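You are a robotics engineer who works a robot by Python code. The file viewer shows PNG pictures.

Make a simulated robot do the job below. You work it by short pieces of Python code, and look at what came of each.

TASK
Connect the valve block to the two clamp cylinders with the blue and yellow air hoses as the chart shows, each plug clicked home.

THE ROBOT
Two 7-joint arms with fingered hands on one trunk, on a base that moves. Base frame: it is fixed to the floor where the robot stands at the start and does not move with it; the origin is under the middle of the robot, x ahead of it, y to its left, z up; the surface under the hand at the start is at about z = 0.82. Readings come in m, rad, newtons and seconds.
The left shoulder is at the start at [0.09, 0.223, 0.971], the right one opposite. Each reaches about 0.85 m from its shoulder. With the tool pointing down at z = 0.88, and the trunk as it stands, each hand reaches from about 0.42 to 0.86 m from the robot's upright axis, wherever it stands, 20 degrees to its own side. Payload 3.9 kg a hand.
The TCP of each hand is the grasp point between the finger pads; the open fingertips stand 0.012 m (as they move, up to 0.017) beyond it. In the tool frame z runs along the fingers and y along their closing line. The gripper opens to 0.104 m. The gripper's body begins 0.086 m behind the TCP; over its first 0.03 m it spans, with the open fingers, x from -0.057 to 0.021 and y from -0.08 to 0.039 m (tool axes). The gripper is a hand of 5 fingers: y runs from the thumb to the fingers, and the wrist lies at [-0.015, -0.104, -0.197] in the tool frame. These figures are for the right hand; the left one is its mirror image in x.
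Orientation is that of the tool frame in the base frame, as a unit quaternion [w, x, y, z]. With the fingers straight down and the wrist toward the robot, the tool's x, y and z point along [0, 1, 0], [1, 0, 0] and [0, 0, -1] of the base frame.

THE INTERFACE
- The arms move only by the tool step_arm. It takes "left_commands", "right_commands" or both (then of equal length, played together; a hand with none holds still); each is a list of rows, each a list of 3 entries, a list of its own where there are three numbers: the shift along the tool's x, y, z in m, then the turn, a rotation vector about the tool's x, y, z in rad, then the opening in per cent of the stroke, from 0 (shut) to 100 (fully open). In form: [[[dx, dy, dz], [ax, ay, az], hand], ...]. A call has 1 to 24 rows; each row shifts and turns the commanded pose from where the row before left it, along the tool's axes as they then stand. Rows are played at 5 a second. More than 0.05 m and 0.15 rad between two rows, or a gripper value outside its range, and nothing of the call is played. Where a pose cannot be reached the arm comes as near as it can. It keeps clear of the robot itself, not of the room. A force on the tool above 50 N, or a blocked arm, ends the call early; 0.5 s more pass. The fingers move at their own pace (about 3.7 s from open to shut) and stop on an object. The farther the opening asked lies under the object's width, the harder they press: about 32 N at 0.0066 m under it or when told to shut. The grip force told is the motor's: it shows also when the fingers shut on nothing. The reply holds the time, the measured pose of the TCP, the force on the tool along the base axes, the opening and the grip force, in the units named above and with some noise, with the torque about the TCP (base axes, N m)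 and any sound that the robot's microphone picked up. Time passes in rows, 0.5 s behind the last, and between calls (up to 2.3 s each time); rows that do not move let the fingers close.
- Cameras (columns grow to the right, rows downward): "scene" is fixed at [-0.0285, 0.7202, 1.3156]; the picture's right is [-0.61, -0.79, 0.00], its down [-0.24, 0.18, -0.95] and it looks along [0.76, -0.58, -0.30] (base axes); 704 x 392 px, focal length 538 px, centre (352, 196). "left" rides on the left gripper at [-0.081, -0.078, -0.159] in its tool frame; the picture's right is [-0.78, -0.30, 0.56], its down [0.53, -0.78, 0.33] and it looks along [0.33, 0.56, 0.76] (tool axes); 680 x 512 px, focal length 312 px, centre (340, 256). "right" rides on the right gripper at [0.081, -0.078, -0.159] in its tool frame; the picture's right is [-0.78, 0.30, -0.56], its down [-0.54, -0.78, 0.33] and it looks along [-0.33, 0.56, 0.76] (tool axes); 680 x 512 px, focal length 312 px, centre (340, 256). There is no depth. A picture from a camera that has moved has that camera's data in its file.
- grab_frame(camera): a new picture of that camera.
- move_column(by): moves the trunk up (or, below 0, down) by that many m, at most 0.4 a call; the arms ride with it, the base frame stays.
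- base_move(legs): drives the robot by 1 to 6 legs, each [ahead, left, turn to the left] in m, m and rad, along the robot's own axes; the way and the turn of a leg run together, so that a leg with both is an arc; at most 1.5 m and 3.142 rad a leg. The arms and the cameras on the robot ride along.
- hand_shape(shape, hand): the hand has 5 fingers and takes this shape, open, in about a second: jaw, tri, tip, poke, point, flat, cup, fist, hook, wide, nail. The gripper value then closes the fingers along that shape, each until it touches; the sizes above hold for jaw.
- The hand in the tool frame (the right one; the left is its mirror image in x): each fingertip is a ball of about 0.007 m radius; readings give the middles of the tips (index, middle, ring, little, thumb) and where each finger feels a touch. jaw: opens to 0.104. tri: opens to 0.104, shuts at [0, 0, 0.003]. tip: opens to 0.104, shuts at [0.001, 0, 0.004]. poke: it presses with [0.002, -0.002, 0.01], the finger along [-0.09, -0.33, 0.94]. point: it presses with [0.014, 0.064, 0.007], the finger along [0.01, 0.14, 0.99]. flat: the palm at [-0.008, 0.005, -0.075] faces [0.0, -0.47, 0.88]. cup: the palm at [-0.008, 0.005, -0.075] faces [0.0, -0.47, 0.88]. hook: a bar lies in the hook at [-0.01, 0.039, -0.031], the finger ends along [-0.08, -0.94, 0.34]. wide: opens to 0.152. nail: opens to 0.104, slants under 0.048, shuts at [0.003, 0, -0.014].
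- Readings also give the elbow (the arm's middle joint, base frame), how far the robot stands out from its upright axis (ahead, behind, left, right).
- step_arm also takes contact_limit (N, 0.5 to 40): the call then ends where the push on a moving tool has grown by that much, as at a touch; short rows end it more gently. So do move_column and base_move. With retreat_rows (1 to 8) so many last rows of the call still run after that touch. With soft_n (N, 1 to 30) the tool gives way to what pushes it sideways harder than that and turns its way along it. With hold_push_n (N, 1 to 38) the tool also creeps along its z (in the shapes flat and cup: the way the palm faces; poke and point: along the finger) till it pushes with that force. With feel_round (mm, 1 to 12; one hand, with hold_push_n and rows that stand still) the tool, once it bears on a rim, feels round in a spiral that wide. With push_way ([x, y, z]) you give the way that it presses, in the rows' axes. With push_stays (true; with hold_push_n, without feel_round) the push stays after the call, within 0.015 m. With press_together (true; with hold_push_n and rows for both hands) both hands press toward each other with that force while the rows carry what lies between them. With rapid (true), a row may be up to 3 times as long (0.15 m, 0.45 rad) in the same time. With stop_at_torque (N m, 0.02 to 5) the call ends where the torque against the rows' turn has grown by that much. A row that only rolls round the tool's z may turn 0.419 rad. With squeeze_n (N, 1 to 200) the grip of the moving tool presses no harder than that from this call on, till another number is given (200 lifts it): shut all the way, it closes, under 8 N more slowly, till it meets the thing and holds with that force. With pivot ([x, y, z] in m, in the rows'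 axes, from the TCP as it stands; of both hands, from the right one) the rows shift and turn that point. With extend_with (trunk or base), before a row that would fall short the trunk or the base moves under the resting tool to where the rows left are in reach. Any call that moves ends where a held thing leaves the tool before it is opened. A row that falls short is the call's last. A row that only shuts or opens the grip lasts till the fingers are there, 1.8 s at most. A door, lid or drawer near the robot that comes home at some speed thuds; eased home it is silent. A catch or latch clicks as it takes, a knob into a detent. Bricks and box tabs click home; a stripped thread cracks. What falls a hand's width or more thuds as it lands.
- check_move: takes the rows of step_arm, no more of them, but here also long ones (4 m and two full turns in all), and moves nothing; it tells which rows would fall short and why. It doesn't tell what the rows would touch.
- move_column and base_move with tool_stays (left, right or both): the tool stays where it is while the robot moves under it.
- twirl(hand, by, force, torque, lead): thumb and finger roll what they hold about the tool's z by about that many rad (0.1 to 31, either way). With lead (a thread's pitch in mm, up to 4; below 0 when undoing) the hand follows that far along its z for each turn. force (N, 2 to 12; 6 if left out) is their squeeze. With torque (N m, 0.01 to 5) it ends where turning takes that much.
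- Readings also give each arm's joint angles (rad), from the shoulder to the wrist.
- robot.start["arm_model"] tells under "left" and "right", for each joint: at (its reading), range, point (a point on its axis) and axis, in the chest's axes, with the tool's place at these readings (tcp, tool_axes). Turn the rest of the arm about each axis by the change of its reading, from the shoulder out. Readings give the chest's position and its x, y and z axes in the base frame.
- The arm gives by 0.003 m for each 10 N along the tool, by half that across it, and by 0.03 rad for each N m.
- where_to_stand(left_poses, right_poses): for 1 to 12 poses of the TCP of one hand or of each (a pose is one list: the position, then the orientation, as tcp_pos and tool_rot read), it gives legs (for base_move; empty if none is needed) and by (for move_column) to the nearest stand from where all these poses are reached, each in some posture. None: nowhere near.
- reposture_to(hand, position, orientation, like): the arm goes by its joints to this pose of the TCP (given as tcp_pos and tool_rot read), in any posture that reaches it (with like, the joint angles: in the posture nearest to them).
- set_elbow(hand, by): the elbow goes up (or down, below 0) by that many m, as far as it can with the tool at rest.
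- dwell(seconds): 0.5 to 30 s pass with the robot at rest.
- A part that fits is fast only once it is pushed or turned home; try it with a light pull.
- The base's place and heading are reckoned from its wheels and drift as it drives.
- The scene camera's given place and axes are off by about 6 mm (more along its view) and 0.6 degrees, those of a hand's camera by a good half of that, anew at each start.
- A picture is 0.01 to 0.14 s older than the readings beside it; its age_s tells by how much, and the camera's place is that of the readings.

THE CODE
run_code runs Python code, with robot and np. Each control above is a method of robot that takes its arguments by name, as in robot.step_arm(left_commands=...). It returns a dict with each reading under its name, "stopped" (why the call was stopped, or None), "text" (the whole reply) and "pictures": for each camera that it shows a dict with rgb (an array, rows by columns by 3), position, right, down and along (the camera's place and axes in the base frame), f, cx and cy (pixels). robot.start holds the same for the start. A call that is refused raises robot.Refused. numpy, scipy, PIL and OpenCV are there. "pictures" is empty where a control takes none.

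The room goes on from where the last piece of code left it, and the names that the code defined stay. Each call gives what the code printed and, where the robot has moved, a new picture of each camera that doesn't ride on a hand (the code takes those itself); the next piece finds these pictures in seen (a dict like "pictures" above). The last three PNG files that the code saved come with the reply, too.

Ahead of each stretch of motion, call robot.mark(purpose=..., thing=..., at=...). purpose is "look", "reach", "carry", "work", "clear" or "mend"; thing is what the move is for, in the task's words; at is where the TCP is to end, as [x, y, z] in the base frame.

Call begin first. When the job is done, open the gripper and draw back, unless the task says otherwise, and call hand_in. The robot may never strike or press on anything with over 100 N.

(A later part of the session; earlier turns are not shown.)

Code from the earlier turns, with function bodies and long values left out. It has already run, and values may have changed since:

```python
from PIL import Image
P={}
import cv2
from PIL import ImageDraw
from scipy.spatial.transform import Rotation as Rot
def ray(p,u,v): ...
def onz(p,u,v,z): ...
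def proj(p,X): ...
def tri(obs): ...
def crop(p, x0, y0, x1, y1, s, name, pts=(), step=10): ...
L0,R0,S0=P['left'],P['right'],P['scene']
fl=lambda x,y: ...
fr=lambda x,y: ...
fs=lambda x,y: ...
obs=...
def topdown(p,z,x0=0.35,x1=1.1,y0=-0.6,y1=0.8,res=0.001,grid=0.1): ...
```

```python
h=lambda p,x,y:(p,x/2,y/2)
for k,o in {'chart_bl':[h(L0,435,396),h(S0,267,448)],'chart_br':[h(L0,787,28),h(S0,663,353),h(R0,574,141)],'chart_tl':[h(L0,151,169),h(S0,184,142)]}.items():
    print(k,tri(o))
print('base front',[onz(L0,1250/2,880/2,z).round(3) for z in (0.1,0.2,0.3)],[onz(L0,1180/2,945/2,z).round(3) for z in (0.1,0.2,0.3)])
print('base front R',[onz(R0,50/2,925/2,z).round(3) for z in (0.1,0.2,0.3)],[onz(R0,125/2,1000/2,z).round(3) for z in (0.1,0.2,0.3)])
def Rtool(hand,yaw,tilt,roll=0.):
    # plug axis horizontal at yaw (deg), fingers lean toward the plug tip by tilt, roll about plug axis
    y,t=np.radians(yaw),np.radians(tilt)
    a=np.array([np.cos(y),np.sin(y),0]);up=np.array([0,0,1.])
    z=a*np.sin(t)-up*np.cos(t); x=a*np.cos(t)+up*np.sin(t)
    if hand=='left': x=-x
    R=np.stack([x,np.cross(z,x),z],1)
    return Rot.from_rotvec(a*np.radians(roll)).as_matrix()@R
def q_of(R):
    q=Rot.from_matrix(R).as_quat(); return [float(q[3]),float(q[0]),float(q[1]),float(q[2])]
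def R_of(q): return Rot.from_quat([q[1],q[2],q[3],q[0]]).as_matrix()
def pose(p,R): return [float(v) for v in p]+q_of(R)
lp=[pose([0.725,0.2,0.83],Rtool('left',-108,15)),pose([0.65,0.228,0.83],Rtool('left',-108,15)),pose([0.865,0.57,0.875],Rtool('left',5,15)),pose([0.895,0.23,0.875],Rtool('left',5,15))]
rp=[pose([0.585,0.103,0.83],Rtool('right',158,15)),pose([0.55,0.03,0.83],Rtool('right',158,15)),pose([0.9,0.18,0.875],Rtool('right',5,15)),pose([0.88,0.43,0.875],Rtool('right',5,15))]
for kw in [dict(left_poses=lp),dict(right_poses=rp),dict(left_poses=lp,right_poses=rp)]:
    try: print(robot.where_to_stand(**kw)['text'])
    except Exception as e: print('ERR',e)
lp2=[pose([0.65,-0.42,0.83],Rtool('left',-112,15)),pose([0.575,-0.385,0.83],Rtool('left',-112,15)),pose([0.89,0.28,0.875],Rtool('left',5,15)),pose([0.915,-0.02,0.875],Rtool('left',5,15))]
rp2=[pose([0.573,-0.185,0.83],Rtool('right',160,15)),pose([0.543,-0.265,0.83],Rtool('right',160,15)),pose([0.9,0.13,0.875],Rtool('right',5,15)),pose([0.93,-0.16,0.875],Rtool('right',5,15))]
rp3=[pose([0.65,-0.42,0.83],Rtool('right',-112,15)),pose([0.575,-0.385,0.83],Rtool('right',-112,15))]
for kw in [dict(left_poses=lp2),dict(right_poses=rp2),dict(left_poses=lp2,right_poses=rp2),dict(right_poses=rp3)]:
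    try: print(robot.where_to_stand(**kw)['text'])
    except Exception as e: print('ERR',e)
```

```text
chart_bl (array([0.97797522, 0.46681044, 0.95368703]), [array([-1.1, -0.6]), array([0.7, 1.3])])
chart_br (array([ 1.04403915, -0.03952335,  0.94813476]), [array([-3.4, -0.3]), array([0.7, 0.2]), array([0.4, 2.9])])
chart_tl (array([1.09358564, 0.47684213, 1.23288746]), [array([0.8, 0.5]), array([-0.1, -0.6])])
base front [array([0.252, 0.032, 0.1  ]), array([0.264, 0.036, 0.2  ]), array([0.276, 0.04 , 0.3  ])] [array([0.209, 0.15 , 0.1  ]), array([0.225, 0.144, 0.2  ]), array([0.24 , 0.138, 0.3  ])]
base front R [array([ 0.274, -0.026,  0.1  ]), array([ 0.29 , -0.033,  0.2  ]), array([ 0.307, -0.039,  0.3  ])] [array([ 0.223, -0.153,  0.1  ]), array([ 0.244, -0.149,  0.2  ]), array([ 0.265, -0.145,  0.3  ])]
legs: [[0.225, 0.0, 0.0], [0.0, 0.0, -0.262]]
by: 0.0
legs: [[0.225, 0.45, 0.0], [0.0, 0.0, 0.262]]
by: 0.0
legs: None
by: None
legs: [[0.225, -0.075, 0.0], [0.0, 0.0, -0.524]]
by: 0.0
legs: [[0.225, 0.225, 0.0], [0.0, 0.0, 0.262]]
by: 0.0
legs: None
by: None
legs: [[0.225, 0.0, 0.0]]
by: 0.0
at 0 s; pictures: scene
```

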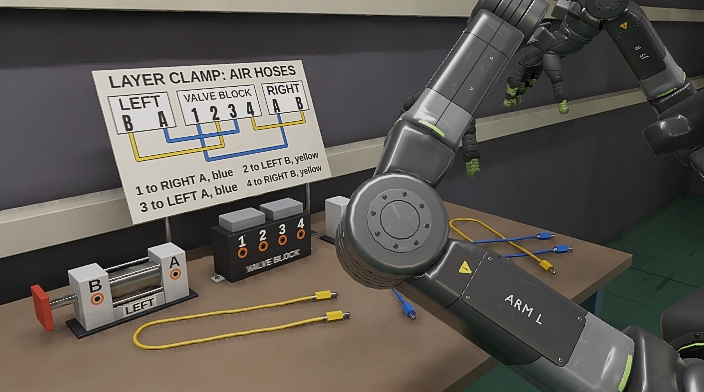

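```python
from scipy.optimize import least_squares
AM=robot.start['arm_model']
def rotm(a,t):
    K=np.array([[0,-a[2],a[1]],[a[2],0,-a[0]],[-a[1],a[0],0]]); return np.eye(3)+np.sin(t)*K+(1-np.cos(t))*K@K
for hnd in AM:
    m=AM[hnd]; m['ax']=[np.array(a)/np.linalg.norm(a) for a in m['axis']]; m['pt']=np.array(m['point'])
def fk(hand,q):
    m=AM[hand];R=np.eye(3);t=np.zeros(3);pts=[]
    for i in range(7):
        pts.append(R@m['pt'][i]+t)
        Ri=rotm(m['ax'][i],q[i]-m['at'][i]); ti=m['pt'][i]-Ri@m['pt'][i]
        t=R@ti+t;R=R@Ri
    return R@np.array(m['tcp'])+t,R@np.array(m['tool_axes']).T,pts
CH0=(np.array(robot.start['chest position']),np.array(robot.start['chest axes']).T)
def chest(st,ch=None):
    ch=ch or CH0
    Rz=rotm([0,0,1],np.radians(st[2])); return Rz@ch[0]+[st[0],st[1],0],Rz@ch[1]
def ik(hand,p,R,C,q0,wreg=0.003):
    pc=C[1].T@(np.array(p)-C[0]);Rc=C[1].T@R
    rg=np.array(AM[hand]['range']);lo,hi=rg[:,0]+0.03,rg[:,1]-0.03
    q0=np.clip(q0,lo+1e-3,hi-1e-3)
    def f(q):
        a,B,pts=fk(hand,q)
        ez=(C[1]@pts[3]+C[0])[2]
        return np.r_[(a-pc),0.2*Rot.from_matrix(B@Rc.T).as_rotvec(),wreg*(q-q0),0.3*max(0,0.97-ez)]
    s=least_squares(f,q0,bounds=(lo,hi),max_nfev=60)
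    a,B,pts=fk(hand,s.x)
    return s.x,np.linalg.norm(s.fun[:6]),C[1]@pts[3]+C[0],C[1]@pts[5]+C[0]
for hnd in AM:
    a,B,pts=fk(hnd,robot.start[hnd+'_joint angles']); print(CH0[1]@a+CH0[0],(CH0[1]@B).round(3),CH0[1]@pts[3]+CH0[0], B.T@(pts[5]-a))
    print(np.linalg.norm(pts[3]-pts[1]),np.linalg.norm(pts[5]-pts[3]))
    q=np.array(robot.start[hnd+'_joint angles'])
    for e in (0.04,0.3,0.6,2.5):
        q[3]=e;a,B,pts=fk(hnd,q);print(e,np.linalg.norm(pts[5]-pts[1]))
def tryposes(hand,ps,st):
    C=chest(st)
    for ps_ in ps:
        q,e,el,w=ik(hand,ps_[:3],R_of(ps_[3:]),C,np.array(robot.start[hand+'_joint angles']))
        print(hand,np.round(ps_[:3],2),'err %.3f'%e,q.round(2),'el',el.round(2),'w',w.round(2))
print('A');tryposes('left',lp,(0.2,0.2,5));tryposes('right',rp,(0.2,0.2,5))
print('B');tryposes('left',lp2,(0.2,-0.1,5));tryposes('right',rp2+rp3,(0.2,-0.1,5))
crop(S0,520,230,704,392,6,'a.png',pts=[[0.0549,0,0.982],[0.09,0.223,0.971],[0.15,0,0.982],[0.2,0,0.982],[0.15,0,0.9],[0.2,0,0.9],[0.15,0,0.82],[0.2,0,0.82],[0.25,0,0.82],[0.3,0,0.82]],step=20)
```

```text
[0.47073614 0.16240929 1.13833061] [[ 0.     1.     0.002]
 [ 1.    -0.    -0.001]
 [-0.001  0.002 -1.   ]] [0.31459179 0.39883054 1.13469912] [ 0.01503154 -0.10444216 -0.19722798]
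0.3281984917153656 0.3030546817486247
0.04 0.6306571822809592
0.3 0.6288963710774207
0.6 0.6137087182675038
2.5 0.2378017950625621
[ 0.557703   -0.18587762  1.17984022] [[ 0.     1.     0.001]
 [ 1.     0.    -0.   ]
 [-0.     0.001 -1.   ]] [ 0.33763134 -0.35473063  1.14285332] [-0.01495311 -0.10446504 -0.19722072]
0.3282401104009089 0.30304011306597134
0.04 0.6306838487818939
0.3 0.628924065248082
0.6 0.6137371112568515
2.5 0.2378247428912612
A
left [0.72 0.2  0.83] err 0.000 [ 1.84  0.45 -1.41  1.89  1.15 -1.2   1.18] el [0.56 0.58 0.97] w [0.65 0.29 1.02]
left [0.65 0.23 0.83] err 0.000 [ 1.84  0.59 -1.39  2.2   1.12 -1.28  1.34] el [0.54 0.62 0.97] w [0.57 0.32 1.02]
left [0.86 0.57 0.88] err 0.000 [ 1.98  0.53 -1.49  1.18  0.92 -1.91  2.13] el [0.55 0.6  1.01] w [0.81 0.46 1.06]
left [0.9  0.23 0.88] err 0.020 [ 2.03 -0.37 -1.57  0.42  1.03 -1.89  2.29] el [0.58 0.32 1.02] w [0.81 0.14 1.06]
right [0.58 0.1  0.83] err 0.008 [ 1.74  1.13 -1.25  2.3  -1.31  1.11 -2.97] el [ 0.49 -0.29  0.96] w [ 0.6  -0.01  1.02]
right [0.55 0.03 0.83] err 0.029 [ 1.27  1.3  -0.66  2.43 -1.27  1.32 -2.97] el [ 0.43 -0.32  0.93] w [ 0.56 -0.06  1.03]
right [0.9  0.18 0.88] err 0.000 [ 2.01 -0.06 -1.55  0.76 -2.13  1.98 -0.84] el [0.63 0.05 1.02] w [0.83 0.28 1.06]
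right [0.88 0.43 0.88] err 0.091 [ 2.04 -0.37 -1.57  0.67 -2.01  1.74 -0.61] el [0.59 0.15 1.03] w [0.74 0.41 1.06]
B
left [ 0.65 -0.42  0.83] err 0.026 [ 1.99 -0.37 -1.57  1.34  1.1  -1.07  1.48] el [0.58 0.02 1.01] w [ 0.58 -0.28  1.01]
left [ 0.57 -0.38  0.83] err 0.006 [ 2.07 -0.37 -1.57  1.58  1.11 -1.22  1.7 ] el [0.57 0.02 1.03] w [ 0.51 -0.28  1.02]
left [0.89 0.28 0.88] err 0.000 [ 1.99  0.46 -1.52  1.    0.91 -1.83  2.05] el [0.56 0.28 1.01] w [0.83 0.17 1.06]
left [ 0.92 -0.02  0.88] err 0.013 [ 2.02 -0.37 -1.59  0.26  0.99 -1.82  2.15] el [0.58 0.02 1.02] w [ 0.84 -0.12  1.06]
right [ 0.57 -0.18  0.83] err 0.006 [ 1.77  1.1  -1.28  2.32 -1.3   1.09 -2.97] el [ 0.5  -0.58  0.96] w [ 0.59 -0.3   1.02]
right [ 0.54 -0.26  0.83] err 0.030 [ 1.29  1.28 -0.68  2.44 -1.26  1.32 -2.97] el [ 0.43 -0.61  0.93] w [ 0.55 -0.36  1.03]
right [0.9  0.13 0.88] err 0.098 [ 2.03 -0.37 -1.57  0.63 -2.04  1.69 -0.64] el [ 0.59 -0.15  1.02] w [0.75 0.11 1.05]
right [ 0.93 -0.16  0.88] err 0.000 [ 1.95 -0.03 -1.39  0.67 -2.34  1.95 -0.99] el [ 0.63 -0.26  1.01] w [ 0.86 -0.06  1.06]
right [ 0.65 -0.42  0.83] err 0.307 [ 1.62  0.67 -0.74  2.48 -0.8   1.98 -2.97] el [ 0.59 -0.48  0.92] w [ 0.51 -0.24  1.09]
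right [ 0.57 -0.38  0.83] err 0.233 [ 1.45  0.37 -0.2   2.48 -0.22  1.98 -2.97] el [ 0.61 -0.4   0.87] w [ 0.49 -0.29  1.13]
at 0 s; pictures: a.png
```

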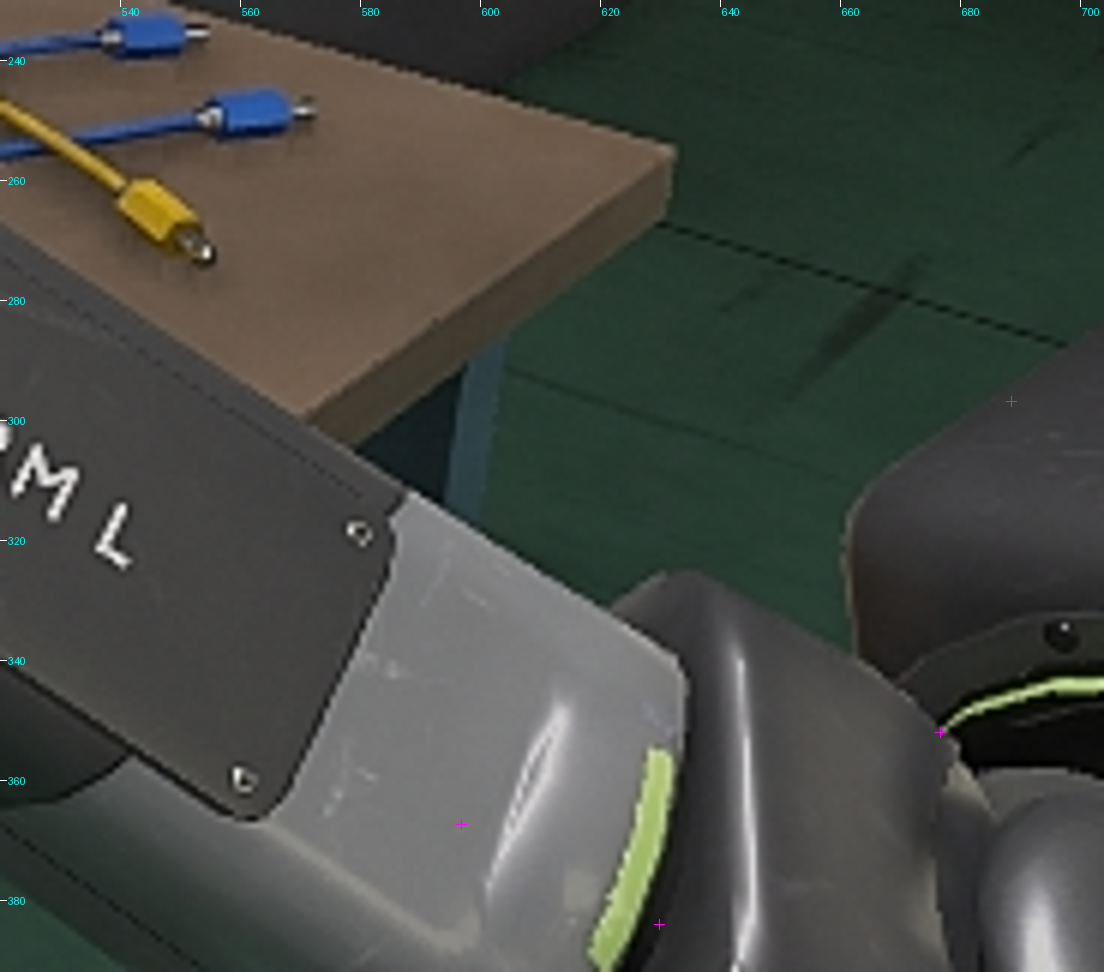

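```python
TH=5.2
def uv(u,v,z=0):
    t=np.radians(TH);return np.array([u*np.cos(t)-v*np.sin(t),u*np.sin(t)+v*np.cos(t),z])
def seq(hand,ps,st,ch=None,q=None):
    C=chest(st,ch);q=np.array(robot.start[hand+'_joint angles']) if q is None else q
    for n,p,R in ps:
        q,e,el,w=ik(hand,p,R,C,q)
        print('%6s'%n,'err %.3f'%e,q.round(2),'el',el.round(2),'w',w.round(2))
T=15
A=[('Y1f',[0.725,0.2,0.83],Rtool('left',-108,T)),('LB',uv(0.908,0.49,0.875),Rtool('left',5,T)),('Y1n',[0.65,0.228,0.83],Rtool('left',-108,T)),('2',uv(0.908,0.147,0.875),Rtool('left',5,T)),
('B1r',[0.55,0.03,0.83],Rtool('left',158,T)),('LA',uv(0.908,0.35,0.875),Rtool('left',5,T)),('B1l',[0.585,0.103,0.83],Rtool('left',158,T)),('3',uv(0.908,0.096,0.875),Rtool('left',5,T))]
B=[('B2f',[0.65,-0.42,0.83],Rtool('left',-112,T)),('1',uv(0.908,0.198,0.875),Rtool('left',5,T)),('Y2l',[0.573,-0.185,0.83],Rtool('left',160,T)),('RB',uv(0.908,-0.245,0.875),Rtool('left',5,T)),
('Y2r',[0.543,-0.265,0.83],Rtool('left',160,T)),('4',uv(0.908,0.045,0.875),Rtool('left',5,T)),('B2n',[0.575,-0.385,0.83],Rtool('left',-112,T)),('RA',uv(0.908,-0.102,0.875),Rtool('left',5,T))]
for ch in [CH0,(CH0[0]+[-0.02,0,0.1],rotm([0,1,0],np.radians(10)))]:
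    print('ch',ch[0])
    s=uv(0.2,0.0);seq('left',A,(s[0],s[1],0),ch)
    s=uv(0.2,-0.32);seq('left',B,(s[0],s[1],0),ch)
for d in [(0,0.4,0.25),(0,0.36,0.25),(0,0.33,0.0),(0,0.3,-0.1)]:
    print(d,robot.check_move(left_commands=[[list(d),[0,0,0],100]])['text'])
```

```text
ch [ 0.0549 -0.      0.9821]
   Y1f err 0.000 [ 1.82  1.1  -1.38  2.05  1.42 -1.07  0.76] el [0.45 0.52 0.97] w [0.65 0.29 1.02]
    LB err 0.000 [ 2.01  0.9  -1.53  1.05  0.88 -1.65  1.8 ] el [0.51 0.48 1.01] w [0.8  0.46 1.06]
   Y1n err 0.000 [ 1.91  1.35 -1.46  2.29  1.46 -1.03  0.78] el [0.38 0.56 0.98] w [0.57 0.32 1.02]
     2 err 0.000 [ 2.07  0.28 -1.68  1.05  1.14 -1.94  2.36] el [0.6  0.31 1.04] w [0.83 0.12 1.06]
   B1r err 0.210 [ 0.17 -0.37 -0.83  2.48  2.83  1.98  1.94] el [0.27 0.11 0.67] w [0.43 0.05 0.92]
    LA err 0.014 [ 1.51  0.15  0.03  1.09  2.48  1.98 -1.92] el [0.6  0.29 0.88] w [0.83 0.33 1.07]
   B1l err 0.100 [ 2.54 -0.37  2.54  1.76  1.09  1.87  0.48] el [0.54 0.13 1.15] w [0.72 0.31 0.98]
     3 err 0.031 [ 2.14 -0.37  2.54  0.29  0.    1.68 -1.23] el [0.59 0.13 1.04] w [0.88 0.06 1.07]
   B2f err 0.000 [ 1.84  0.21 -1.4   2.07  1.01 -1.43  1.56] el [ 0.64 -0.03  0.97] w [ 0.58 -0.32  1.02]
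     1 err 0.000 [ 1.96  0.91 -1.44  0.98  0.83 -1.63  1.72] el [0.53 0.17 1.  ] w [0.83 0.17 1.06]
   Y2l err 0.299 [ 0.68  1.72 -1.29  2.48  2.83 -0.34  2.97] el [0.31 0.25 1.  ] w [0.45 0.05 0.82]
    RB err 0.000 [ 2.25  0.   -2.15  0.85  1.62 -1.74  2.41] el [ 0.63 -0.09  1.09] w [ 0.87 -0.27  1.06]
   Y2r err 0.302 [ 0.43  1.19 -1.22  2.48  2.83  0.07  2.97] el [0.35 0.22 0.83] w [ 0.43 -0.06  0.76]
     4 err 0.001 [-0.69  2.54  0.73  1.21  1.51 -1.45  2.19] el [0.56 0.1  1.12] w [0.84 0.02 1.06]
   B2n err 0.061 [-1.12  2.54  1.54  2.46  1.02 -1.05  1.73] el [0.6  0.09 1.02] w [ 0.53 -0.2   1.  ]
    RA err 0.029 [-1.11  2.54  1.57  1.37  1.04 -1.89  2.34] el [0.6  0.09 1.02] w [ 0.82 -0.1   1.06]
ch [0.0349 0.     1.0821]
   Y1f err 0.000 [ 1.52  1.07 -1.49  1.96  1.21 -0.85  0.76] el [0.44 0.52 1.04] w [0.65 0.29 1.02]
    LB err 0.000 [ 1.69  0.85 -1.53  0.97  0.85 -1.48  1.9 ] el [0.5  0.47 1.07] w [0.8  0.46 1.06]
   Y1n err 0.000 [ 1.59  1.3  -1.62  2.22  1.16 -0.79  0.83] el [0.38 0.55 1.06] w [0.57 0.32 1.02]
     2 err 0.000 [ 1.75  0.25 -1.65  0.96  1.   -1.82  2.4 ] el [0.59 0.3  1.08] w [0.83 0.12 1.06]
   B1r err 0.372 [ 1.24 -0.03 -2.06  0.06  2.83 -1.98  2.97] el [0.55 0.21 0.91] w [0.82 0.2  0.76]
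    LA err 0.000 [ 2.16  0.49 -2.54  1.14  1.56 -1.26  2.32] el [0.55 0.39 1.18] w [0.82 0.32 1.06]
   B1l err 0.343 [ 1.68  0.29 -2.47  0.73  2.83 -1.98  2.97] el [0.59 0.32 1.04] w [0.84 0.28 0.88]
     3 err 0.000 [ 2.05 -0.08 -2.54  0.81  1.88 -1.45  2.45] el [0.59 0.2  1.16] w [0.84 0.07 1.06]
   B2f err 0.000 [ 1.5   0.24 -1.53  2.    0.74 -1.31  1.51] el [ 0.61 -0.02  1.  ] w [ 0.58 -0.32  1.02]
     1 err 0.000 [ 1.63  0.86 -1.38  0.9   0.78 -1.46  1.8 ] el [0.53 0.16 1.05] w [0.83 0.17 1.06]
   Y2l err 0.258 [ 0.37  1.33 -1.28  2.48  2.83  0.29  2.97] el [0.32 0.24 0.98] w [ 0.41 -0.03  0.86]
    RB err 0.000 [ 1.97 -0.08 -2.34  0.74  1.7  -1.56  2.45] el [ 0.62 -0.12  1.14] w [ 0.87 -0.27  1.06]
   Y2r err 0.161 [-0.15 -0.37 -0.68  2.48  2.83  1.98  1.72] el [ 0.22 -0.21  0.79] w [ 0.45 -0.24  0.98]
     4 err 0.005 [ 1.2   0.32 -0.21  1.09  2.83  1.86 -1.64] el [0.58 0.02 0.93] w [0.85 0.02 1.06]
   B2n err 0.013 [ 0.22 -0.37 -0.76  2.29  2.83  1.87 -2.89] el [ 0.33 -0.21  0.78] w [ 0.49 -0.3   1.02]
    RA err 0.002 [ 1.28 -0.37  0.52  1.06  1.85  1.62 -1.79] el [ 0.58 -0.19  0.95] w [ 0.86 -0.13  1.06]
(0, 0.4, 0.25) left hand would fall short: row 1 (row 1: the arm is stretched; short by 0.078 m and 0.0 rad; no clear posture reaches the last pose from here; it does with the base 0.2 m ahead and 0.0 to the left; with extend_with the robot looks for a place from which the rows are in reach)
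left fingertips at the last pose, as now bent (base frame): [[0.93, 0.156, 0.884], [0.931, 0.173, 0.883], [0.932, 0.19, 0.887], [0.929, 0.205, 0.906], [0.813, 0.162, 0.885]]
(0, 0.36, 0.25) left hand would fall short: row 1 (row 1: the arm is stretched; short by 0.023 m and 0.0 rad; the last pose is in reach with the trunk moved by -0.1 m; with extend_with the robot looks for a place from which the rows are in reach)
left fingertips at the last pose, as now bent (base frame): [[0.89, 0.156, 0.884], [0.891, 0.173, 0.883], [0.892, 0.19, 0.887], [0.889, 0.205, 0.906], [0.773, 0.162, 0.885]]
(0, 0.33, 0.0) left hand would fall short: row 1 (row 1: the arm is stretched; short by 0.095 m and 0.0 rad; no clear posture reaches the last pose from here; it does with the base 0.2 m ahead and 0.0 to the left; with extend_with the robot looks for a place from which the rows are in reach)
left fingertips at the last pose, as now bent (base frame): [[0.86, 0.156, 1.134], [0.861, 0.173, 1.133], [0.862, 0.19, 1.137], [0.859, 0.205, 1.156], [0.743, 0.162, 1.135]]
(0, 0.3, -0.1) left hand would fall short: row 1 (row 1: the arm is stretched; short by 0.121 m and 0.0 rad; no clear posture reaches the last pose from here; it does with the base 0.2 m ahead and 0.0 to the left and the trunk moved by 0.15; with extend_with the robot looks for a place from which the rows are in reach)
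left fingertips at the last pose, as now bent (base frame): [[0.83, 0.156, 1.234], [0.831, 0.173, 1.233], [0.832, 0.19, 1.237], [0.829, 0.205, 1.256], [0.713, 0.162, 1.235]]
at 0 s; pictures: scene
```

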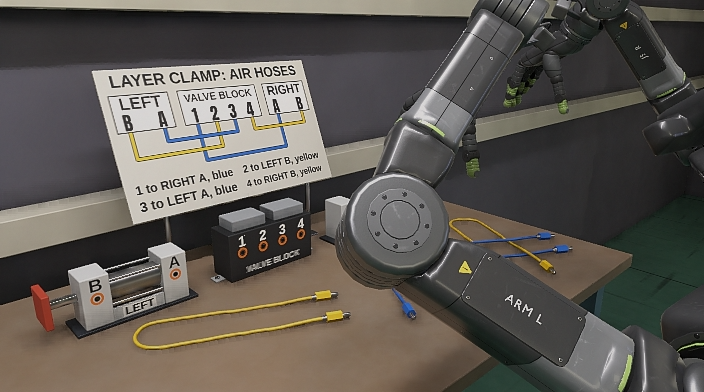

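```python
import re,time
def seq(hand,ps,st,ch=None,q=None,T=15,show=True):
    C=chest(st,ch);out=[]
    for n,p,yaw in ps:
        q=np.array(robot.start[hand+'_joint angles']);a,B,_=fk(hand,q);p0=C[1]@a+C[0];y0=-90 if hand=='left' else 90
        for s in np.linspace(0.25,1,4):
            q,e,el,w=ik(hand,p0+(np.array(p)-p0)*s,Rtool(hand,y0+(yaw-y0)*s,T*s),C,q)
        if show:print('%6s'%n,'err %.3f'%e,q.round(2),'el',el.round(2),'w',w.round(2))
        out.append(e)
    return out
A=[('B1r',[0.55,0.03,0.83],-202),('B1l',[0.585,0.103,0.83],-202)]
B=[('Y2l',[0.573,-0.185,0.83],-200),('Y2r',[0.543,-0.265,0.83],-200),('B2n',[0.575,-0.385,0.83],-112)]
for ch in [CH0,(CH0[0]+[-0.03,0,0.1],rotm([0,1,0],np.radians(10)))]:
    s=uv(0.2,0.0);seq('left',A,(s[0],s[1],0),ch)
    s=uv(0.2,-0.32);seq('left',B,(s[0],s[1],0),ch)
t0=time.time()
# probe: tool pointing ahead/up, far and high points
Rp=R_of(robot.start['left_tool_rot']);p0=np.array(robot.start['left_tcp_pos'])
Rt=rotm([0,1,0],-np.radians(90))@Rp
for wz in (1.35,1.45,1.55,1.65):
    row=[]
    for wx in np.arange(0.3,0.68,0.02):
        p=np.array([wx,0.223,wz])-Rt@np.array([0.015,-0.104,-0.197])
        t=robot.check_move(left_commands=[[list(Rp.T@(p-p0)),list(Rot.from_matrix(Rp.T@Rt).as_rotvec()),100]])['text']
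        m=re.search(r'in reach with the trunk moved by ([-0-9.]+)',t)
        row.append('%.2f:%s'%(wx,'ok' if 'fall short' not in t else (m.group(1) if m else ('post' if 'another posture' in t else '-'))))
    print(wz,row)
print(time.time()-t0)
```

```text
B1r err 0.000 [ 1.84  0.54 -1.4   1.94  2.15 -1.29 -0.5 ] el [0.58 0.39 0.97] w [0.65 0.1  1.02]
   B1l err 0.000 [ 1.83  0.72 -1.4   1.89  2.22 -1.41 -0.7 ] el [0.55 0.44 0.97] w [0.68 0.18 1.02]
   Y2l err 0.000 [ 1.83  0.88 -1.39  2.07  2.23 -1.37 -0.65] el [0.54 0.16 0.97] w [ 0.67 -0.11  1.02]
   Y2r err 0.000 [ 1.84  0.65 -1.39  2.12  2.14 -1.23 -0.41] el [0.59 0.11 0.97] w [ 0.64 -0.19  1.02]
   B2n err 0.000 [ 1.9   0.25 -1.42  2.35  1.03 -1.53  1.8 ] el [ 0.64 -0.02  0.99] w [ 0.5  -0.29  1.02]
   B1r err 0.000 [ 1.36  0.5  -1.28  1.83  1.86 -1.38 -0.62] el [0.54 0.38 0.97] w [0.65 0.1  1.02]
   B1l err 0.000 [ 1.32  0.64 -1.19  1.76  1.91 -1.51 -0.8 ] el [0.51 0.42 0.97] w [0.68 0.18 1.02]
   Y2l err 0.000 [ 1.28  0.8  -1.18  1.95  1.92 -1.46 -0.75] el [0.51 0.14 0.97] w [ 0.67 -0.11  1.02]
   Y2r err 0.000 [ 1.33  0.61 -1.28  2.01  1.84 -1.33 -0.53] el [0.55 0.1  0.97] w [ 0.64 -0.19  1.02]
   B2n err 0.000 [ 1.56  0.3  -1.65  2.27  0.69 -1.38  1.74] el [0.6  0.   1.02] w [ 0.5  -0.29  1.02]
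1.35 ['0.30:ok', '0.32:ok', '0.34:ok', '0.36:ok', '0.38:ok', '0.40:ok', '0.42:ok', '0.44:ok', '0.46:ok', '0.48:ok', '0.50:ok', '0.52:ok', '0.54:ok', '0.56:ok', '0.58:ok', '0.60:0.05', '0.62:0.1', '0.64:-', '0.66:-', '0.68:-']
1.45 ['0.30:ok', '0.32:ok', '0.34:ok', '0.36:ok', '0.38:ok', '0.40:ok', '0.42:ok', '0.44:ok', '0.46:ok', '0.48:ok', '0.50:ok', '0.52:0.15', '0.54:0.05', '0.56:0.1', '0.58:0.15', '0.60:0.25', '0.62:-', '0.64:-', '0.66:-', '0.68:-']
1.55 ['0.30:ok', '0.32:ok', '0.34:ok', '0.36:0.1', '0.38:0.1', '0.40:0.1', '0.42:0.15', '0.44:0.15', '0.46:0.2', '0.48:0.2', '0.50:0.25', '0.52:0.2', '0.54:0.2', '0.56:0.25', '0.58:-', '0.60:-', '0.62:-', '0.64:-', '0.66:-', '0.68:-']
1.65 ['0.30:0.15', '0.32:0.15', '0.34:0.2', '0.36:0.2', '0.38:0.2', '0.40:0.25', '0.42:0.25', '0.44:0.2', '0.46:0.25', '0.48:0.25', '0.50:-', '0.52:-', '0.54:-', '0.56:-', '0.58:-', '0.60:-', '0.62:-', '0.64:-', '0.66:-', '0.68:-']
10.820327043533325
at 0 s; pictures: scene
```

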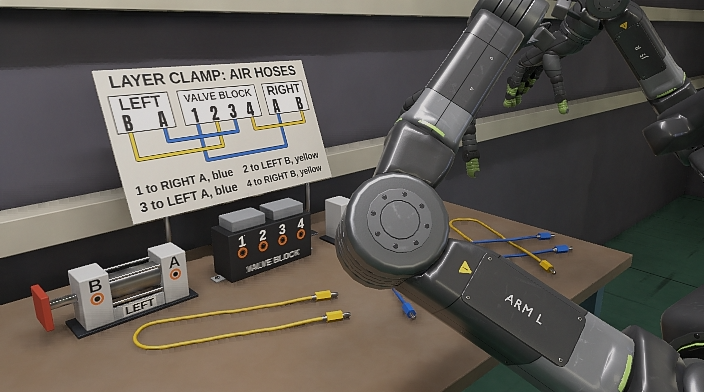

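```python
LOG=[]   # all pictures with the readings
ST={'r':robot.start,'stand':0}
def snap(cams=('left',),tag=''):
    out=[]
    for c in cams:
        r=robot.grab_frame(camera=c);p=r['pictures'][c];p['cam']=c;p['stand']=ST['stand'];p['tag']=tag;p['r']={k:v for k,v in (r if 'left_tcp_pos' in r else ST['r']).items() if k!='pictures'};p['id']=len(LOG);LOG.append(p);out.append(p)
    return out if len(out)>1 else out[0]
for c in P:
    P[c].update(cam=c,stand=0,tag='start',r=robot.start,id=len(LOG));LOG.append(P[c])
robot.mark(purpose='reach',thing='yellow hose plug',at=[0.725,0.2,0.83])
r=robot.move_column(by=0.08);ST['r']=r;print(r['text'])
snap(('left','right'),'col')
r=robot.base_move(legs=[[0.2,0,0]]);ST['r']=r;ST['stand']=1;print(r['text'])
r=robot.hand_shape(shape='tri',hand='left');ST['r']=r;print(r['text'])
L1,R1,S1=snap(('left','right','scene'),'standA')
def save(p,n,s=2):
    im=Image.fromarray(p['rgb']); im.resize((im.width*s,im.height*s),Image.LANCZOS).save(n)
save(L1,'a.png');save(R1,'b.png');save(S1,'c.png')
print(robot.grab_frame(camera='left')['text'])
```

```text
time: 1.6
left_tcp_pos: [0.4751, 0.1624, 1.2135]
left_tool_rot: [-0.004, 0.707, 0.707, -0.002]
left_force: [-0.7, 0.7, 0.4]
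left_ft_torque: [0.03, 0.02, 0.02]
left_width: 0.1037
left_grip_force: 0.0
left_shape: jaw
left_fingertips: [[-0.0053, 0.0579, 0.0033], [0.011, 0.0584, 0.0045], [0.028, 0.0602, 0.0001], [0.0432, 0.0572, -0.0188], [0.0003, -0.0597, 0.0015]]
left_joint angles: [2.203, 0.574, -1.038, 1.574, 1.426, -2.012, 0.932]
left_elbow: [0.3004, 0.386, 1.2048]
right_tcp_pos: [0.5636, -0.1868, 1.2543]
right_tool_rot: [-0.004, 0.707, 0.708, 0.0]
right_force: [0.2, 0.1, -0.4]
right_ft_torque: [0.01, 0.02, -0.02]
right_width: 0.1039
right_grip_force: 0.0
right_shape: jaw
right_fingertips: [[0.0056, 0.0583, 0.0036], [-0.0117, 0.0596, 0.004], [-0.0279, 0.0595, 0.0003], [-0.0436, 0.0568, -0.0192], [-0.0005, -0.0594, 0.002]]
right_joint angles: [2.332, 0.454, -1.243, 1.079, -1.745, 1.829, -2.543]
right_elbow: [0.2973, -0.3526, 1.2434]
trunk travel left (down, up): [-0.187, 0.204]
robot x, y, heading: [0.0012, 0.0006, 0.0]
stands out: [0.639, 0.419, 0.466, 0.426]
chest position: [0.0167, -0.0006, 1.0693]
chest axes: [[0.9883, 0.0, -0.1522], [0.0, 1.0, 0.0001], [0.1522, -0.0001, 0.9883]]
time: 3.8
left_tcp_pos: [0.6787, 0.1606, 1.2144]
left_tool_rot: [-0.001, 0.707, 0.707, -0.002]
left_force: [-0.2, 0.4, 0.5]
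left_ft_torque: [0.01, 0.0, -0.01]
left_width: 0.1035
left_grip_force: 0.0
left_shape: jaw
left_fingertips: [[-0.0053, 0.0579, 0.0033], [0.011, 0.0584, 0.0045], [0.028, 0.0602, 0.0001], [0.0432, 0.0572, -0.0188], [0.0003, -0.0597, 0.0015]]
left_joint angles: [2.204, 0.574, -1.038, 1.578, 1.424, -2.012, 0.935]
left_elbow: [0.501, 0.3849, 1.2053]
right_tcp_pos: [0.7663, -0.1857, 1.2551]
right_tool_rot: [-0.003, 0.708, 0.706, -0.001]
right_force: [-0.4, -0.3, 0.1]
right_ft_torque: [0.01, 0.01, -0.02]
right_width: 0.1039
right_grip_force: 0.0
right_shape: jaw
right_fingertips: [[0.0056, 0.0583, 0.0036], [-0.0117, 0.0596, 0.004], [-0.0279, 0.0595, 0.0003], [-0.0436, 0.0568, -0.0192], [-0.0005, -0.0594, 0.002]]
right_joint angles: [2.334, 0.452, -1.244, 1.077, -1.747, 1.833, -2.543]
right_elbow: [0.499, -0.352, 1.2429]
trunk travel left (down, up): [-0.187, 0.205]
robot x, y, heading: [0.2013, 0.0003, -0.001]
stands out: [0.639, 0.419, 0.466, 0.426]
chest position: [0.2202, 0.0005, 1.0686]
chest axes: [[0.9883, -0.0013, -0.1526], [0.0013, 1.0, -0.0001], [0.1526, -0.0001, 0.9883]]
time: 4.7
left_tcp_pos: [0.6768, 0.1628, 1.2157]
left_tool_rot: [0.0, 0.707, 0.707, 0.0]
left_force: [1.3, 1.5, 1.0]
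left_ft_torque: [0.0, -0.01, 0.0]
left_width: 0.1019
left_grip_force: 0.0
left_shape: tri
left_fingertips: [[-0.0081, 0.0579, 0.0032], [0.0087, 0.0585, 0.0035], [0.0254, -0.0071, -0.0506], [0.0365, -0.0091, -0.0552], [0.0003, -0.0597, 0.0015]]
left_joint angles: [2.204, 0.576, -1.037, 1.581, 1.424, -2.011, 0.935]
left_elbow: [0.501, 0.3849, 1.2053]
right_tcp_pos: [0.7641, -0.1862, 1.2558]
right_tool_rot: [-0.002, 0.708, 0.707, 0.0]
right_force: [-0.3, 0.1, 0.1]
right_ft_torque: [-0.02, 0.0, 0.01]
right_width: 0.1039
right_grip_force: 0.0
right_shape: jaw
right_fingertips: [[0.0056, 0.0583, 0.0036], [-0.0117, 0.0596, 0.004], [-0.0279, 0.0595, 0.0003], [-0.0436, 0.0568, -0.0192], [-0.0005, -0.0594, 0.002]]
right_joint angles: [2.334, 0.454, -1.243, 1.08, -1.747, 1.831, -2.541]
right_elbow: [0.5008, -0.3487, 1.2434]
trunk travel left (down, up): [-0.187, 0.205]
robot x, y, heading: [0.2013, 0.0003, -0.001]
stands out: [0.637, 0.419, 0.467, 0.426]
chest position: [0.2186, -0.0007, 1.0692]
chest axes: [[0.9885, -0.0013, -0.1514], [0.0013, 1.0, 0.0], [0.1514, -0.0002, 0.9885]]
taken
at 5 s; pictures: scene, a.png, b.png, c.png
```

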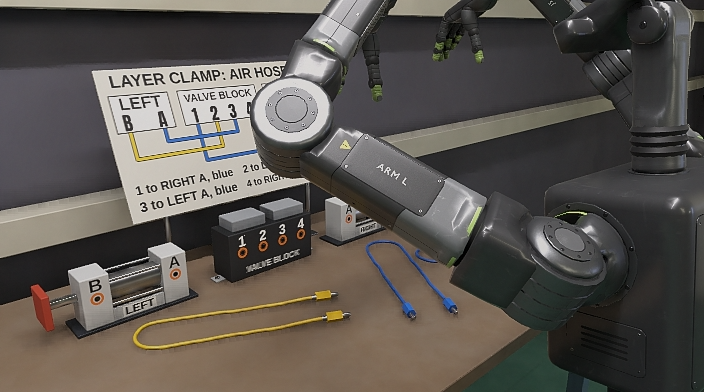

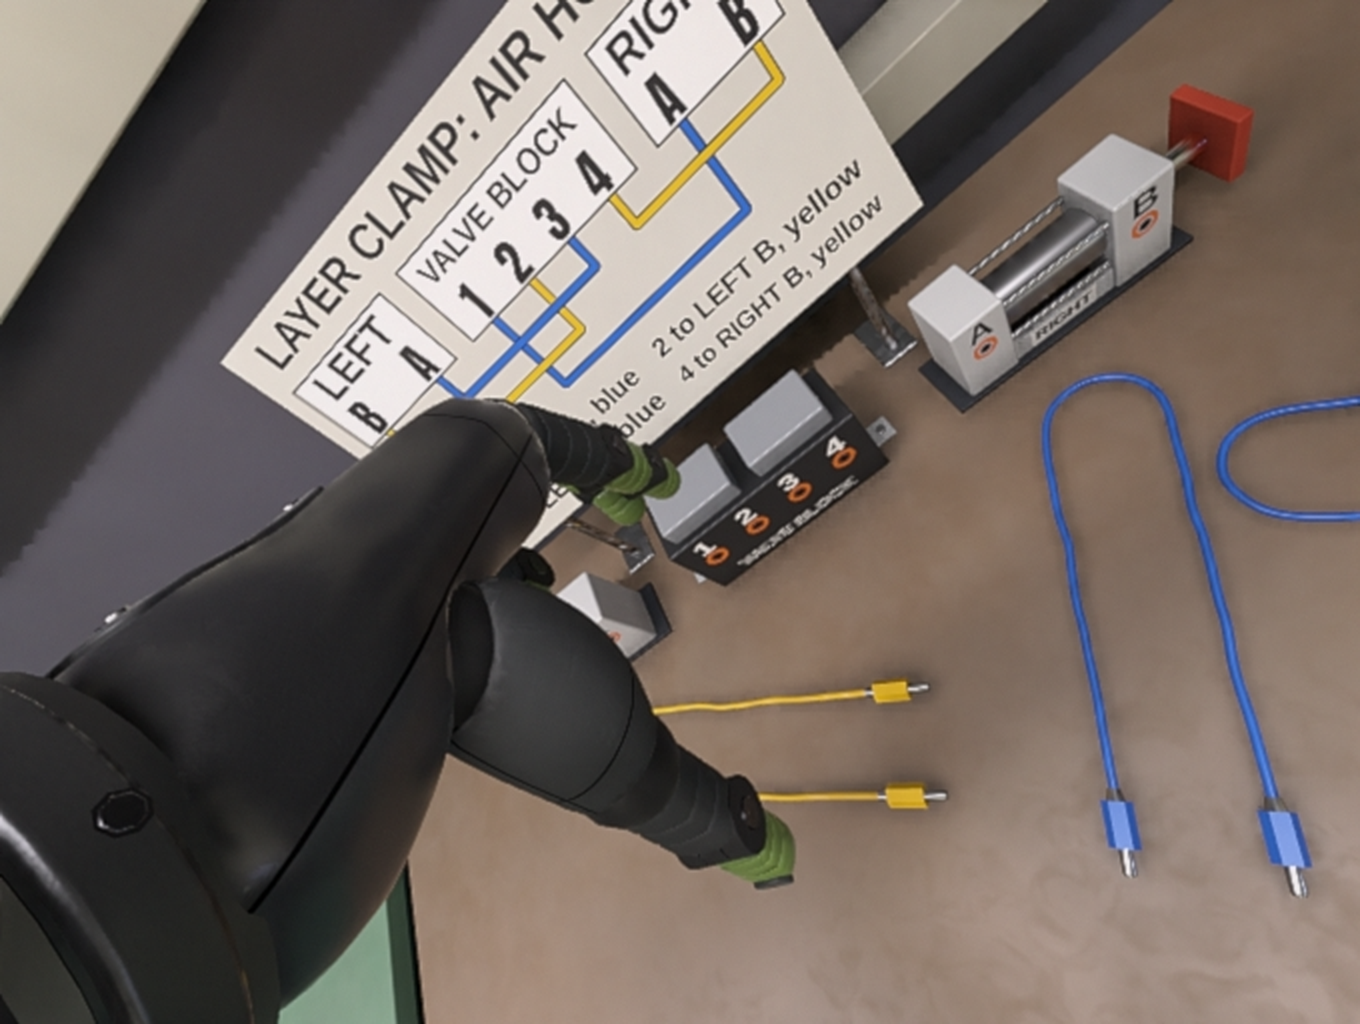

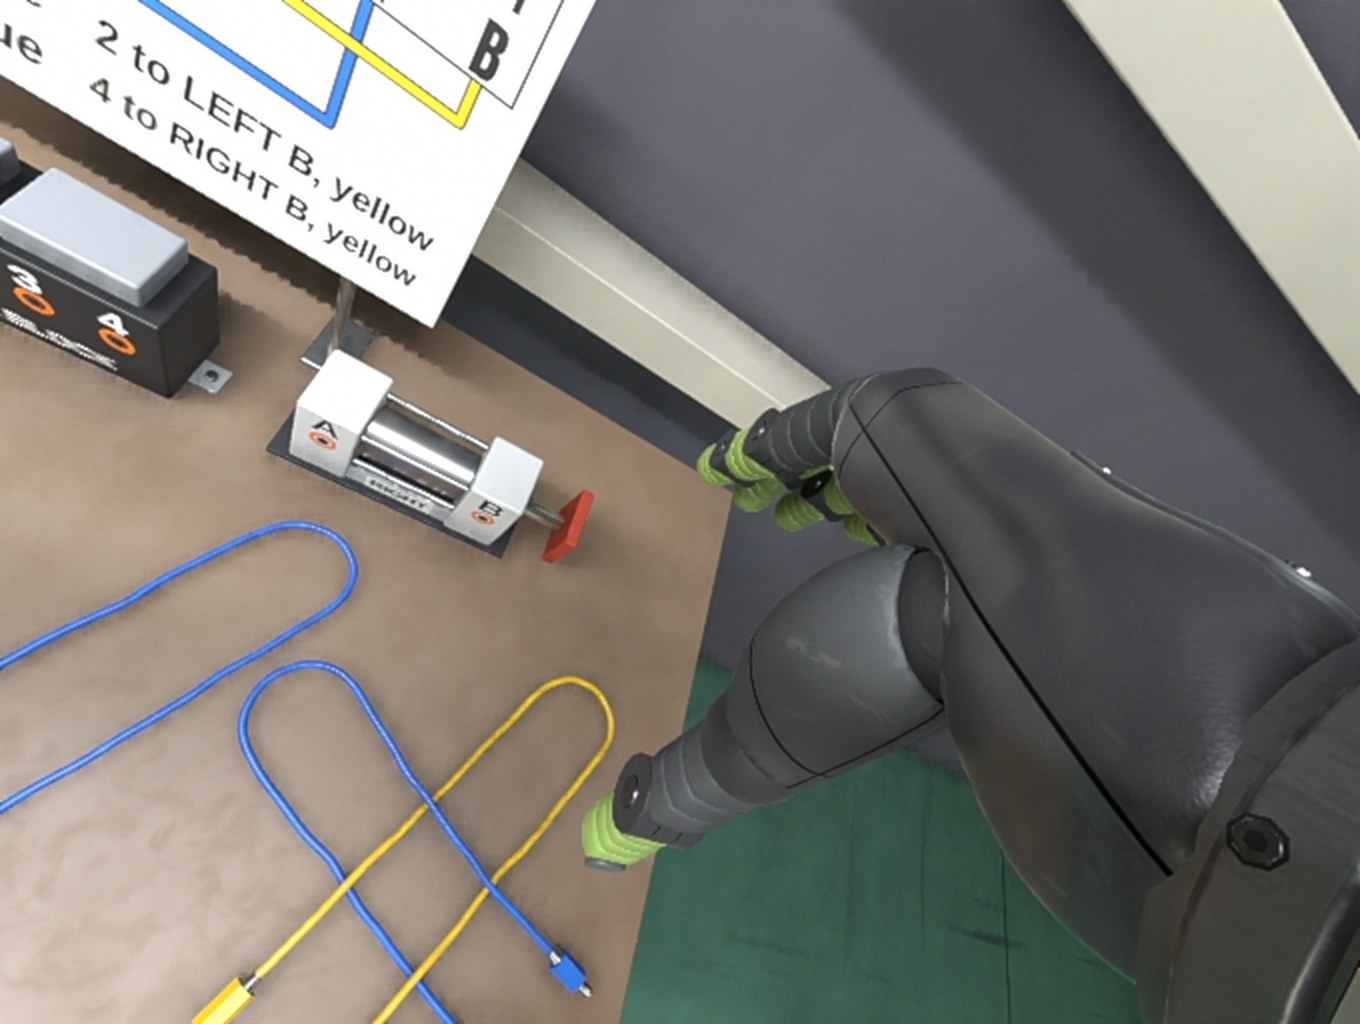

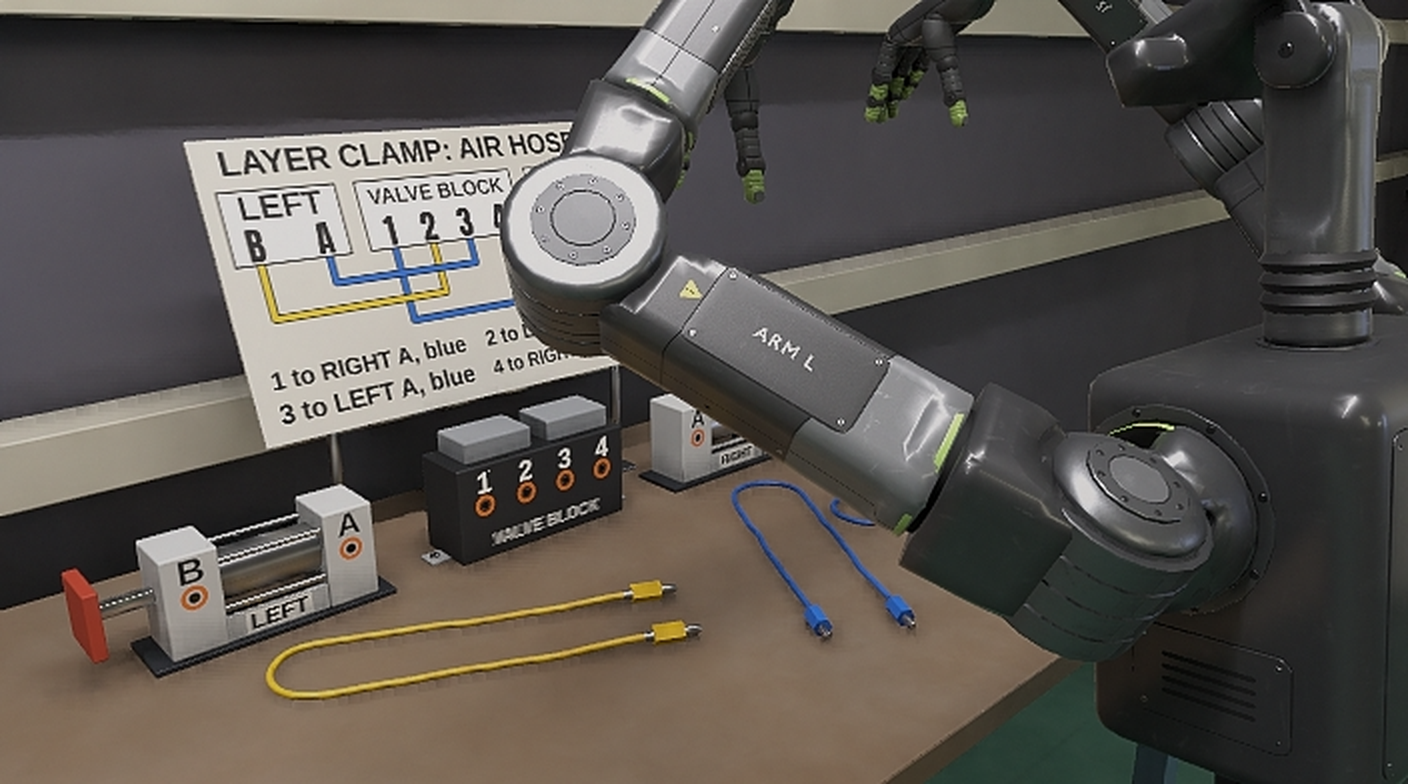

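```python
from scipy import ndimage as ndi
for i in range(3):
    r=robot.grab_frame(camera='left');p=r['pictures']['left'];print(p['position'],p['along'],p['age_s'],list(r.keys()))
def ringc(p,guess,rad=16,up=4):
    x0,y0=int(guess[0])-rad,int(guess[1])-rad
    H,W=p['rgb'].shape[:2]
    x0=max(x0,0);y0=max(y0,0);x1=min(x0+2*rad,W);y1=min(y0+2*rad,H)
    if x1-x0<8 or y1-y0<8: return None
    a=cv2.resize(p['rgb'][y0:y1,x0:x1].astype('f4'),None,fx=up,fy=up,interpolation=cv2.INTER_CUBIC)
    s=a[...,0]-0.5*(a[...,1]+a[...,2])
    if s.max()<60: return None
    m=s>0.55*s.max()
    lab,n=ndi.label(ndi.binary_dilation(m,iterations=up))
    best=None
    for k in range(1,n+1):
        mm=(lab==k)&m
        if mm.sum()<8*up*up: continue
        ys,xs=np.nonzero(mm)
        if xs.min()==0 or ys.min()==0 or xs.max()==m.shape[1]-1 or ys.max()==m.shape[0]-1: continue
        hull=cv2.convexHull(np.stack([xs,ys],1).astype('f4'));M=cv2.moments(hull)
        c=np.array([x0+(M['m10']/M['m00']+0.5)/up,y0+(M['m01']/M['m00']+0.5)/up])
        d=np.linalg.norm(c-guess)
        if best is None or d<best[0]: best=(d,c)
    return None if best is None or best[0]>rad*0.6 else best[1]
def colscore(a,col):
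    a=a.astype('f4')
    if col=='y': return (np.minimum(a[...,0],a[...,1]*1.2)-a[...,2])/(a[...,0]+20)-0.42*(1+0*a[...,0])-np.maximum(0,a[...,1]-a[...,0]+0)/30
    return (a[...,2]-a[...,0])/(a[...,2]+20)-0.15
def plugc(p,guess,col,up=4):
    dist=(np.array(guess)-p['position'])@p['along'];g=proj(p,guess);k=p['f']/dist
    rad=int(k*0.05)+4;H,W=p['rgb'].shape[:2]
    x0=max(int(g[0])-rad,0);y0=max(int(g[1])-rad,0);x1=min(int(g[0])+rad,W);y1=min(int(g[1])+rad,H)
    if x1-x0<8 or y1-y0<8: return None
    a=cv2.resize(p['rgb'][y0:y1,x0:x1].astype('f4'),None,fx=up,fy=up,interpolation=cv2.INTER_CUBIC)
    m=(colscore(a,col)>0).astype('u1');d=int(k*0.0105*up)|1
    m=cv2.morphologyEx(m,cv2.MORPH_OPEN,cv2.getStructuringElement(cv2.MORPH_ELLIPSE,(d,d)))
    lab,n=ndi.label(m);best=None
    for j in range(1,n+1):
        ys,xs=np.nonzero(lab==j)
        if xs.min()==0 or ys.min()==0 or xs.max()==m.shape[1]-1 or ys.max()==m.shape[0]-1: continue
        c=np.array([x0+(xs.mean()+0.5)/up,y0+(ys.mean()+0.5)/up]);dd=np.linalg.norm(c-g)
        if best is None or dd<best[0]: best=(dd,c)
    return None if best is None or best[0]>k*0.025 else best[1]
LM={'LB':uv(0.925,0.49,0.875),'LA':uv(0.925,0.35,0.875),'1':uv(0.923,0.198,0.875),'2':uv(0.923,0.147,0.875),'3':uv(0.923,0.096,0.875),'4':uv(0.923,0.045,0.875),'RA':uv(0.923,-0.102,0.875),'RB':uv(0.923,-0.245,0.875)}
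PORTS=list(LM)
PL={'Y1f':[0.728,0.2,0.823],'Y1n':[0.65,0.228,0.823],'B1l':[0.588,0.103,0.823],'B1r':[0.552,0.03,0.823],'Y2l':[0.573,-0.185,0.823],'Y2r':[0.543,-0.265,0.823],'B2f':[0.648,-0.42,0.823],'B2n':[0.577,-0.38,0.823]}
LM.update({k:np.array(v) for k,v in PL.items()})
OBS={}
def detect(p,names):
    for n in names:
        X=LM[n];dist=(X-p['position'])@p['along']
        if dist<0.05: continue
        g=proj(p,X)
        if not(0<g[0]<p['rgb'].shape[1] and 0<g[1]<p['rgb'].shape[0]): continue
        c=ringc(p,g,int(p['f']/dist*0.026)+4) if n in PORTS else plugc(p,X,n[0].lower())
        if c is not None: OBS[(p['id'],n)]=c
    print(p['id'],p['cam'],{n:(OBS[(p['id'],n)]-proj(p,LM[n])).round(1).tolist() for n in names if (p['id'],n) in OBS})
for p in LOG: detect(p,list(LM))
```

```text
[0.599  0.0813 1.3751] [ 0.5545  0.3325 -0.7629] 0.017 ['stopped', 'text', 'taken', 'pictures']
[0.599  0.0813 1.3751] [ 0.5545  0.3325 -0.7629] 0.017 ['stopped', 'text', 'taken', 'pictures']
[0.599  0.0813 1.3751] [ 0.5545  0.3325 -0.7629] 0.017 ['stopped', 'text', 'taken', 'pictures']
0 scene {'LB': [3.3, -0.8], 'LA': [2.4, -0.6], '1': [-2.1, 0.2], '2': [-2.6, 0.3], '3': [-3.1, 0.5], '4': [-3.6, 0.6], 'Y1f': [-3.2, -1.0], 'Y1n': [-4.8, -1.9], 'B1l': [-7.5, -1.8], 'Y2r': [-8.9, -0.6], 'B2f': [-7.6, 1.0], 'B2n': [-7.6, 1.0]}
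1 left {'1': [2.1, 1.5], '2': [2.0, 1.4], '3': [1.8, 1.4], '4': [1.8, 1.3], 'RA': [1.8, 0.9], 'RB': [1.3, 0.9], 'Y1f': [1.3, 2.0], 'Y1n': [1.0, 1.5], 'B1l': [2.6, 2.4], 'B1r': [2.5, 0.7]}
2 right {'2': [-1.0, -2.6], '3': [-0.6, -2.7], '4': [-0.5, -2.8], 'RA': [0.6, -2.8], 'RB': [0.9, -3.0], 'B1r': [-0.7, -1.9], 'Y2l': [-0.9, 0.1], 'Y2r': [-0.5, 0.7], 'B2f': [-2.0, -3.6]}
3 left {'1': [1.9, 1.3], '2': [1.8, 1.2], '3': [1.7, 1.2], '4': [1.6, 1.1], 'RA': [1.5, 0.7], 'RB': [1.0, 0.9], 'Y1f': [1.3, 1.5], 'Y1n': [1.0, 0.9], 'B1l': [2.2, 1.7], 'B1r': [2.0, 0.4], 'Y2l': [-4.3, -16.6]}
4 right {'1': [0.2, -0.8], '2': [0.1, -1.2], '3': [0.1, -1.4], '4': [0.1, -1.6], 'RA': [0.7, -1.9], 'RB': [0.8, -2.4], 'B1r': [1.1, -2.0], 'Y2l': [2.4, -3.2], 'Y2r': [-0.2, -0.1], 'B2f': [0.4, -0.5], 'B2n': [-1.4, -1.6]}
5 left {'LA': [6.4, 1.6], '1': [2.3, 3.1], '2': [2.3, 3.0], '3': [2.3, 2.8], '4': [2.2, 2.7], 'RA': [2.5, 1.9], 'RB': [2.0, 1.8], 'Y1f': [2.5, 4.0], 'Y1n': [2.0, 3.2], 'B1l': [4.4, 6.7], 'B1r': [5.2, 5.2]}
6 right {'3': [-3.0, 0.1], '4': [-2.6, -0.3], 'RA': [-1.0, -0.9], 'RB': [-0.6, -1.4], 'B2f': [-0.3, 2.2]}
7 scene {'LB': [3.3, -0.8], 'LA': [2.4, -0.6], '1': [-2.1, 0.2], '2': [-2.6, 0.4], '3': [-3.1, 0.5], '4': [-3.6, 0.6], 'Y1f': [-3.3, -0.8], 'Y1n': [-4.8, -1.9], 'B1l': [-7.4, -1.8], 'B1r': [-9.0, -2.2]}
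at 5 s; pictures: none, as the robot has not moved
```

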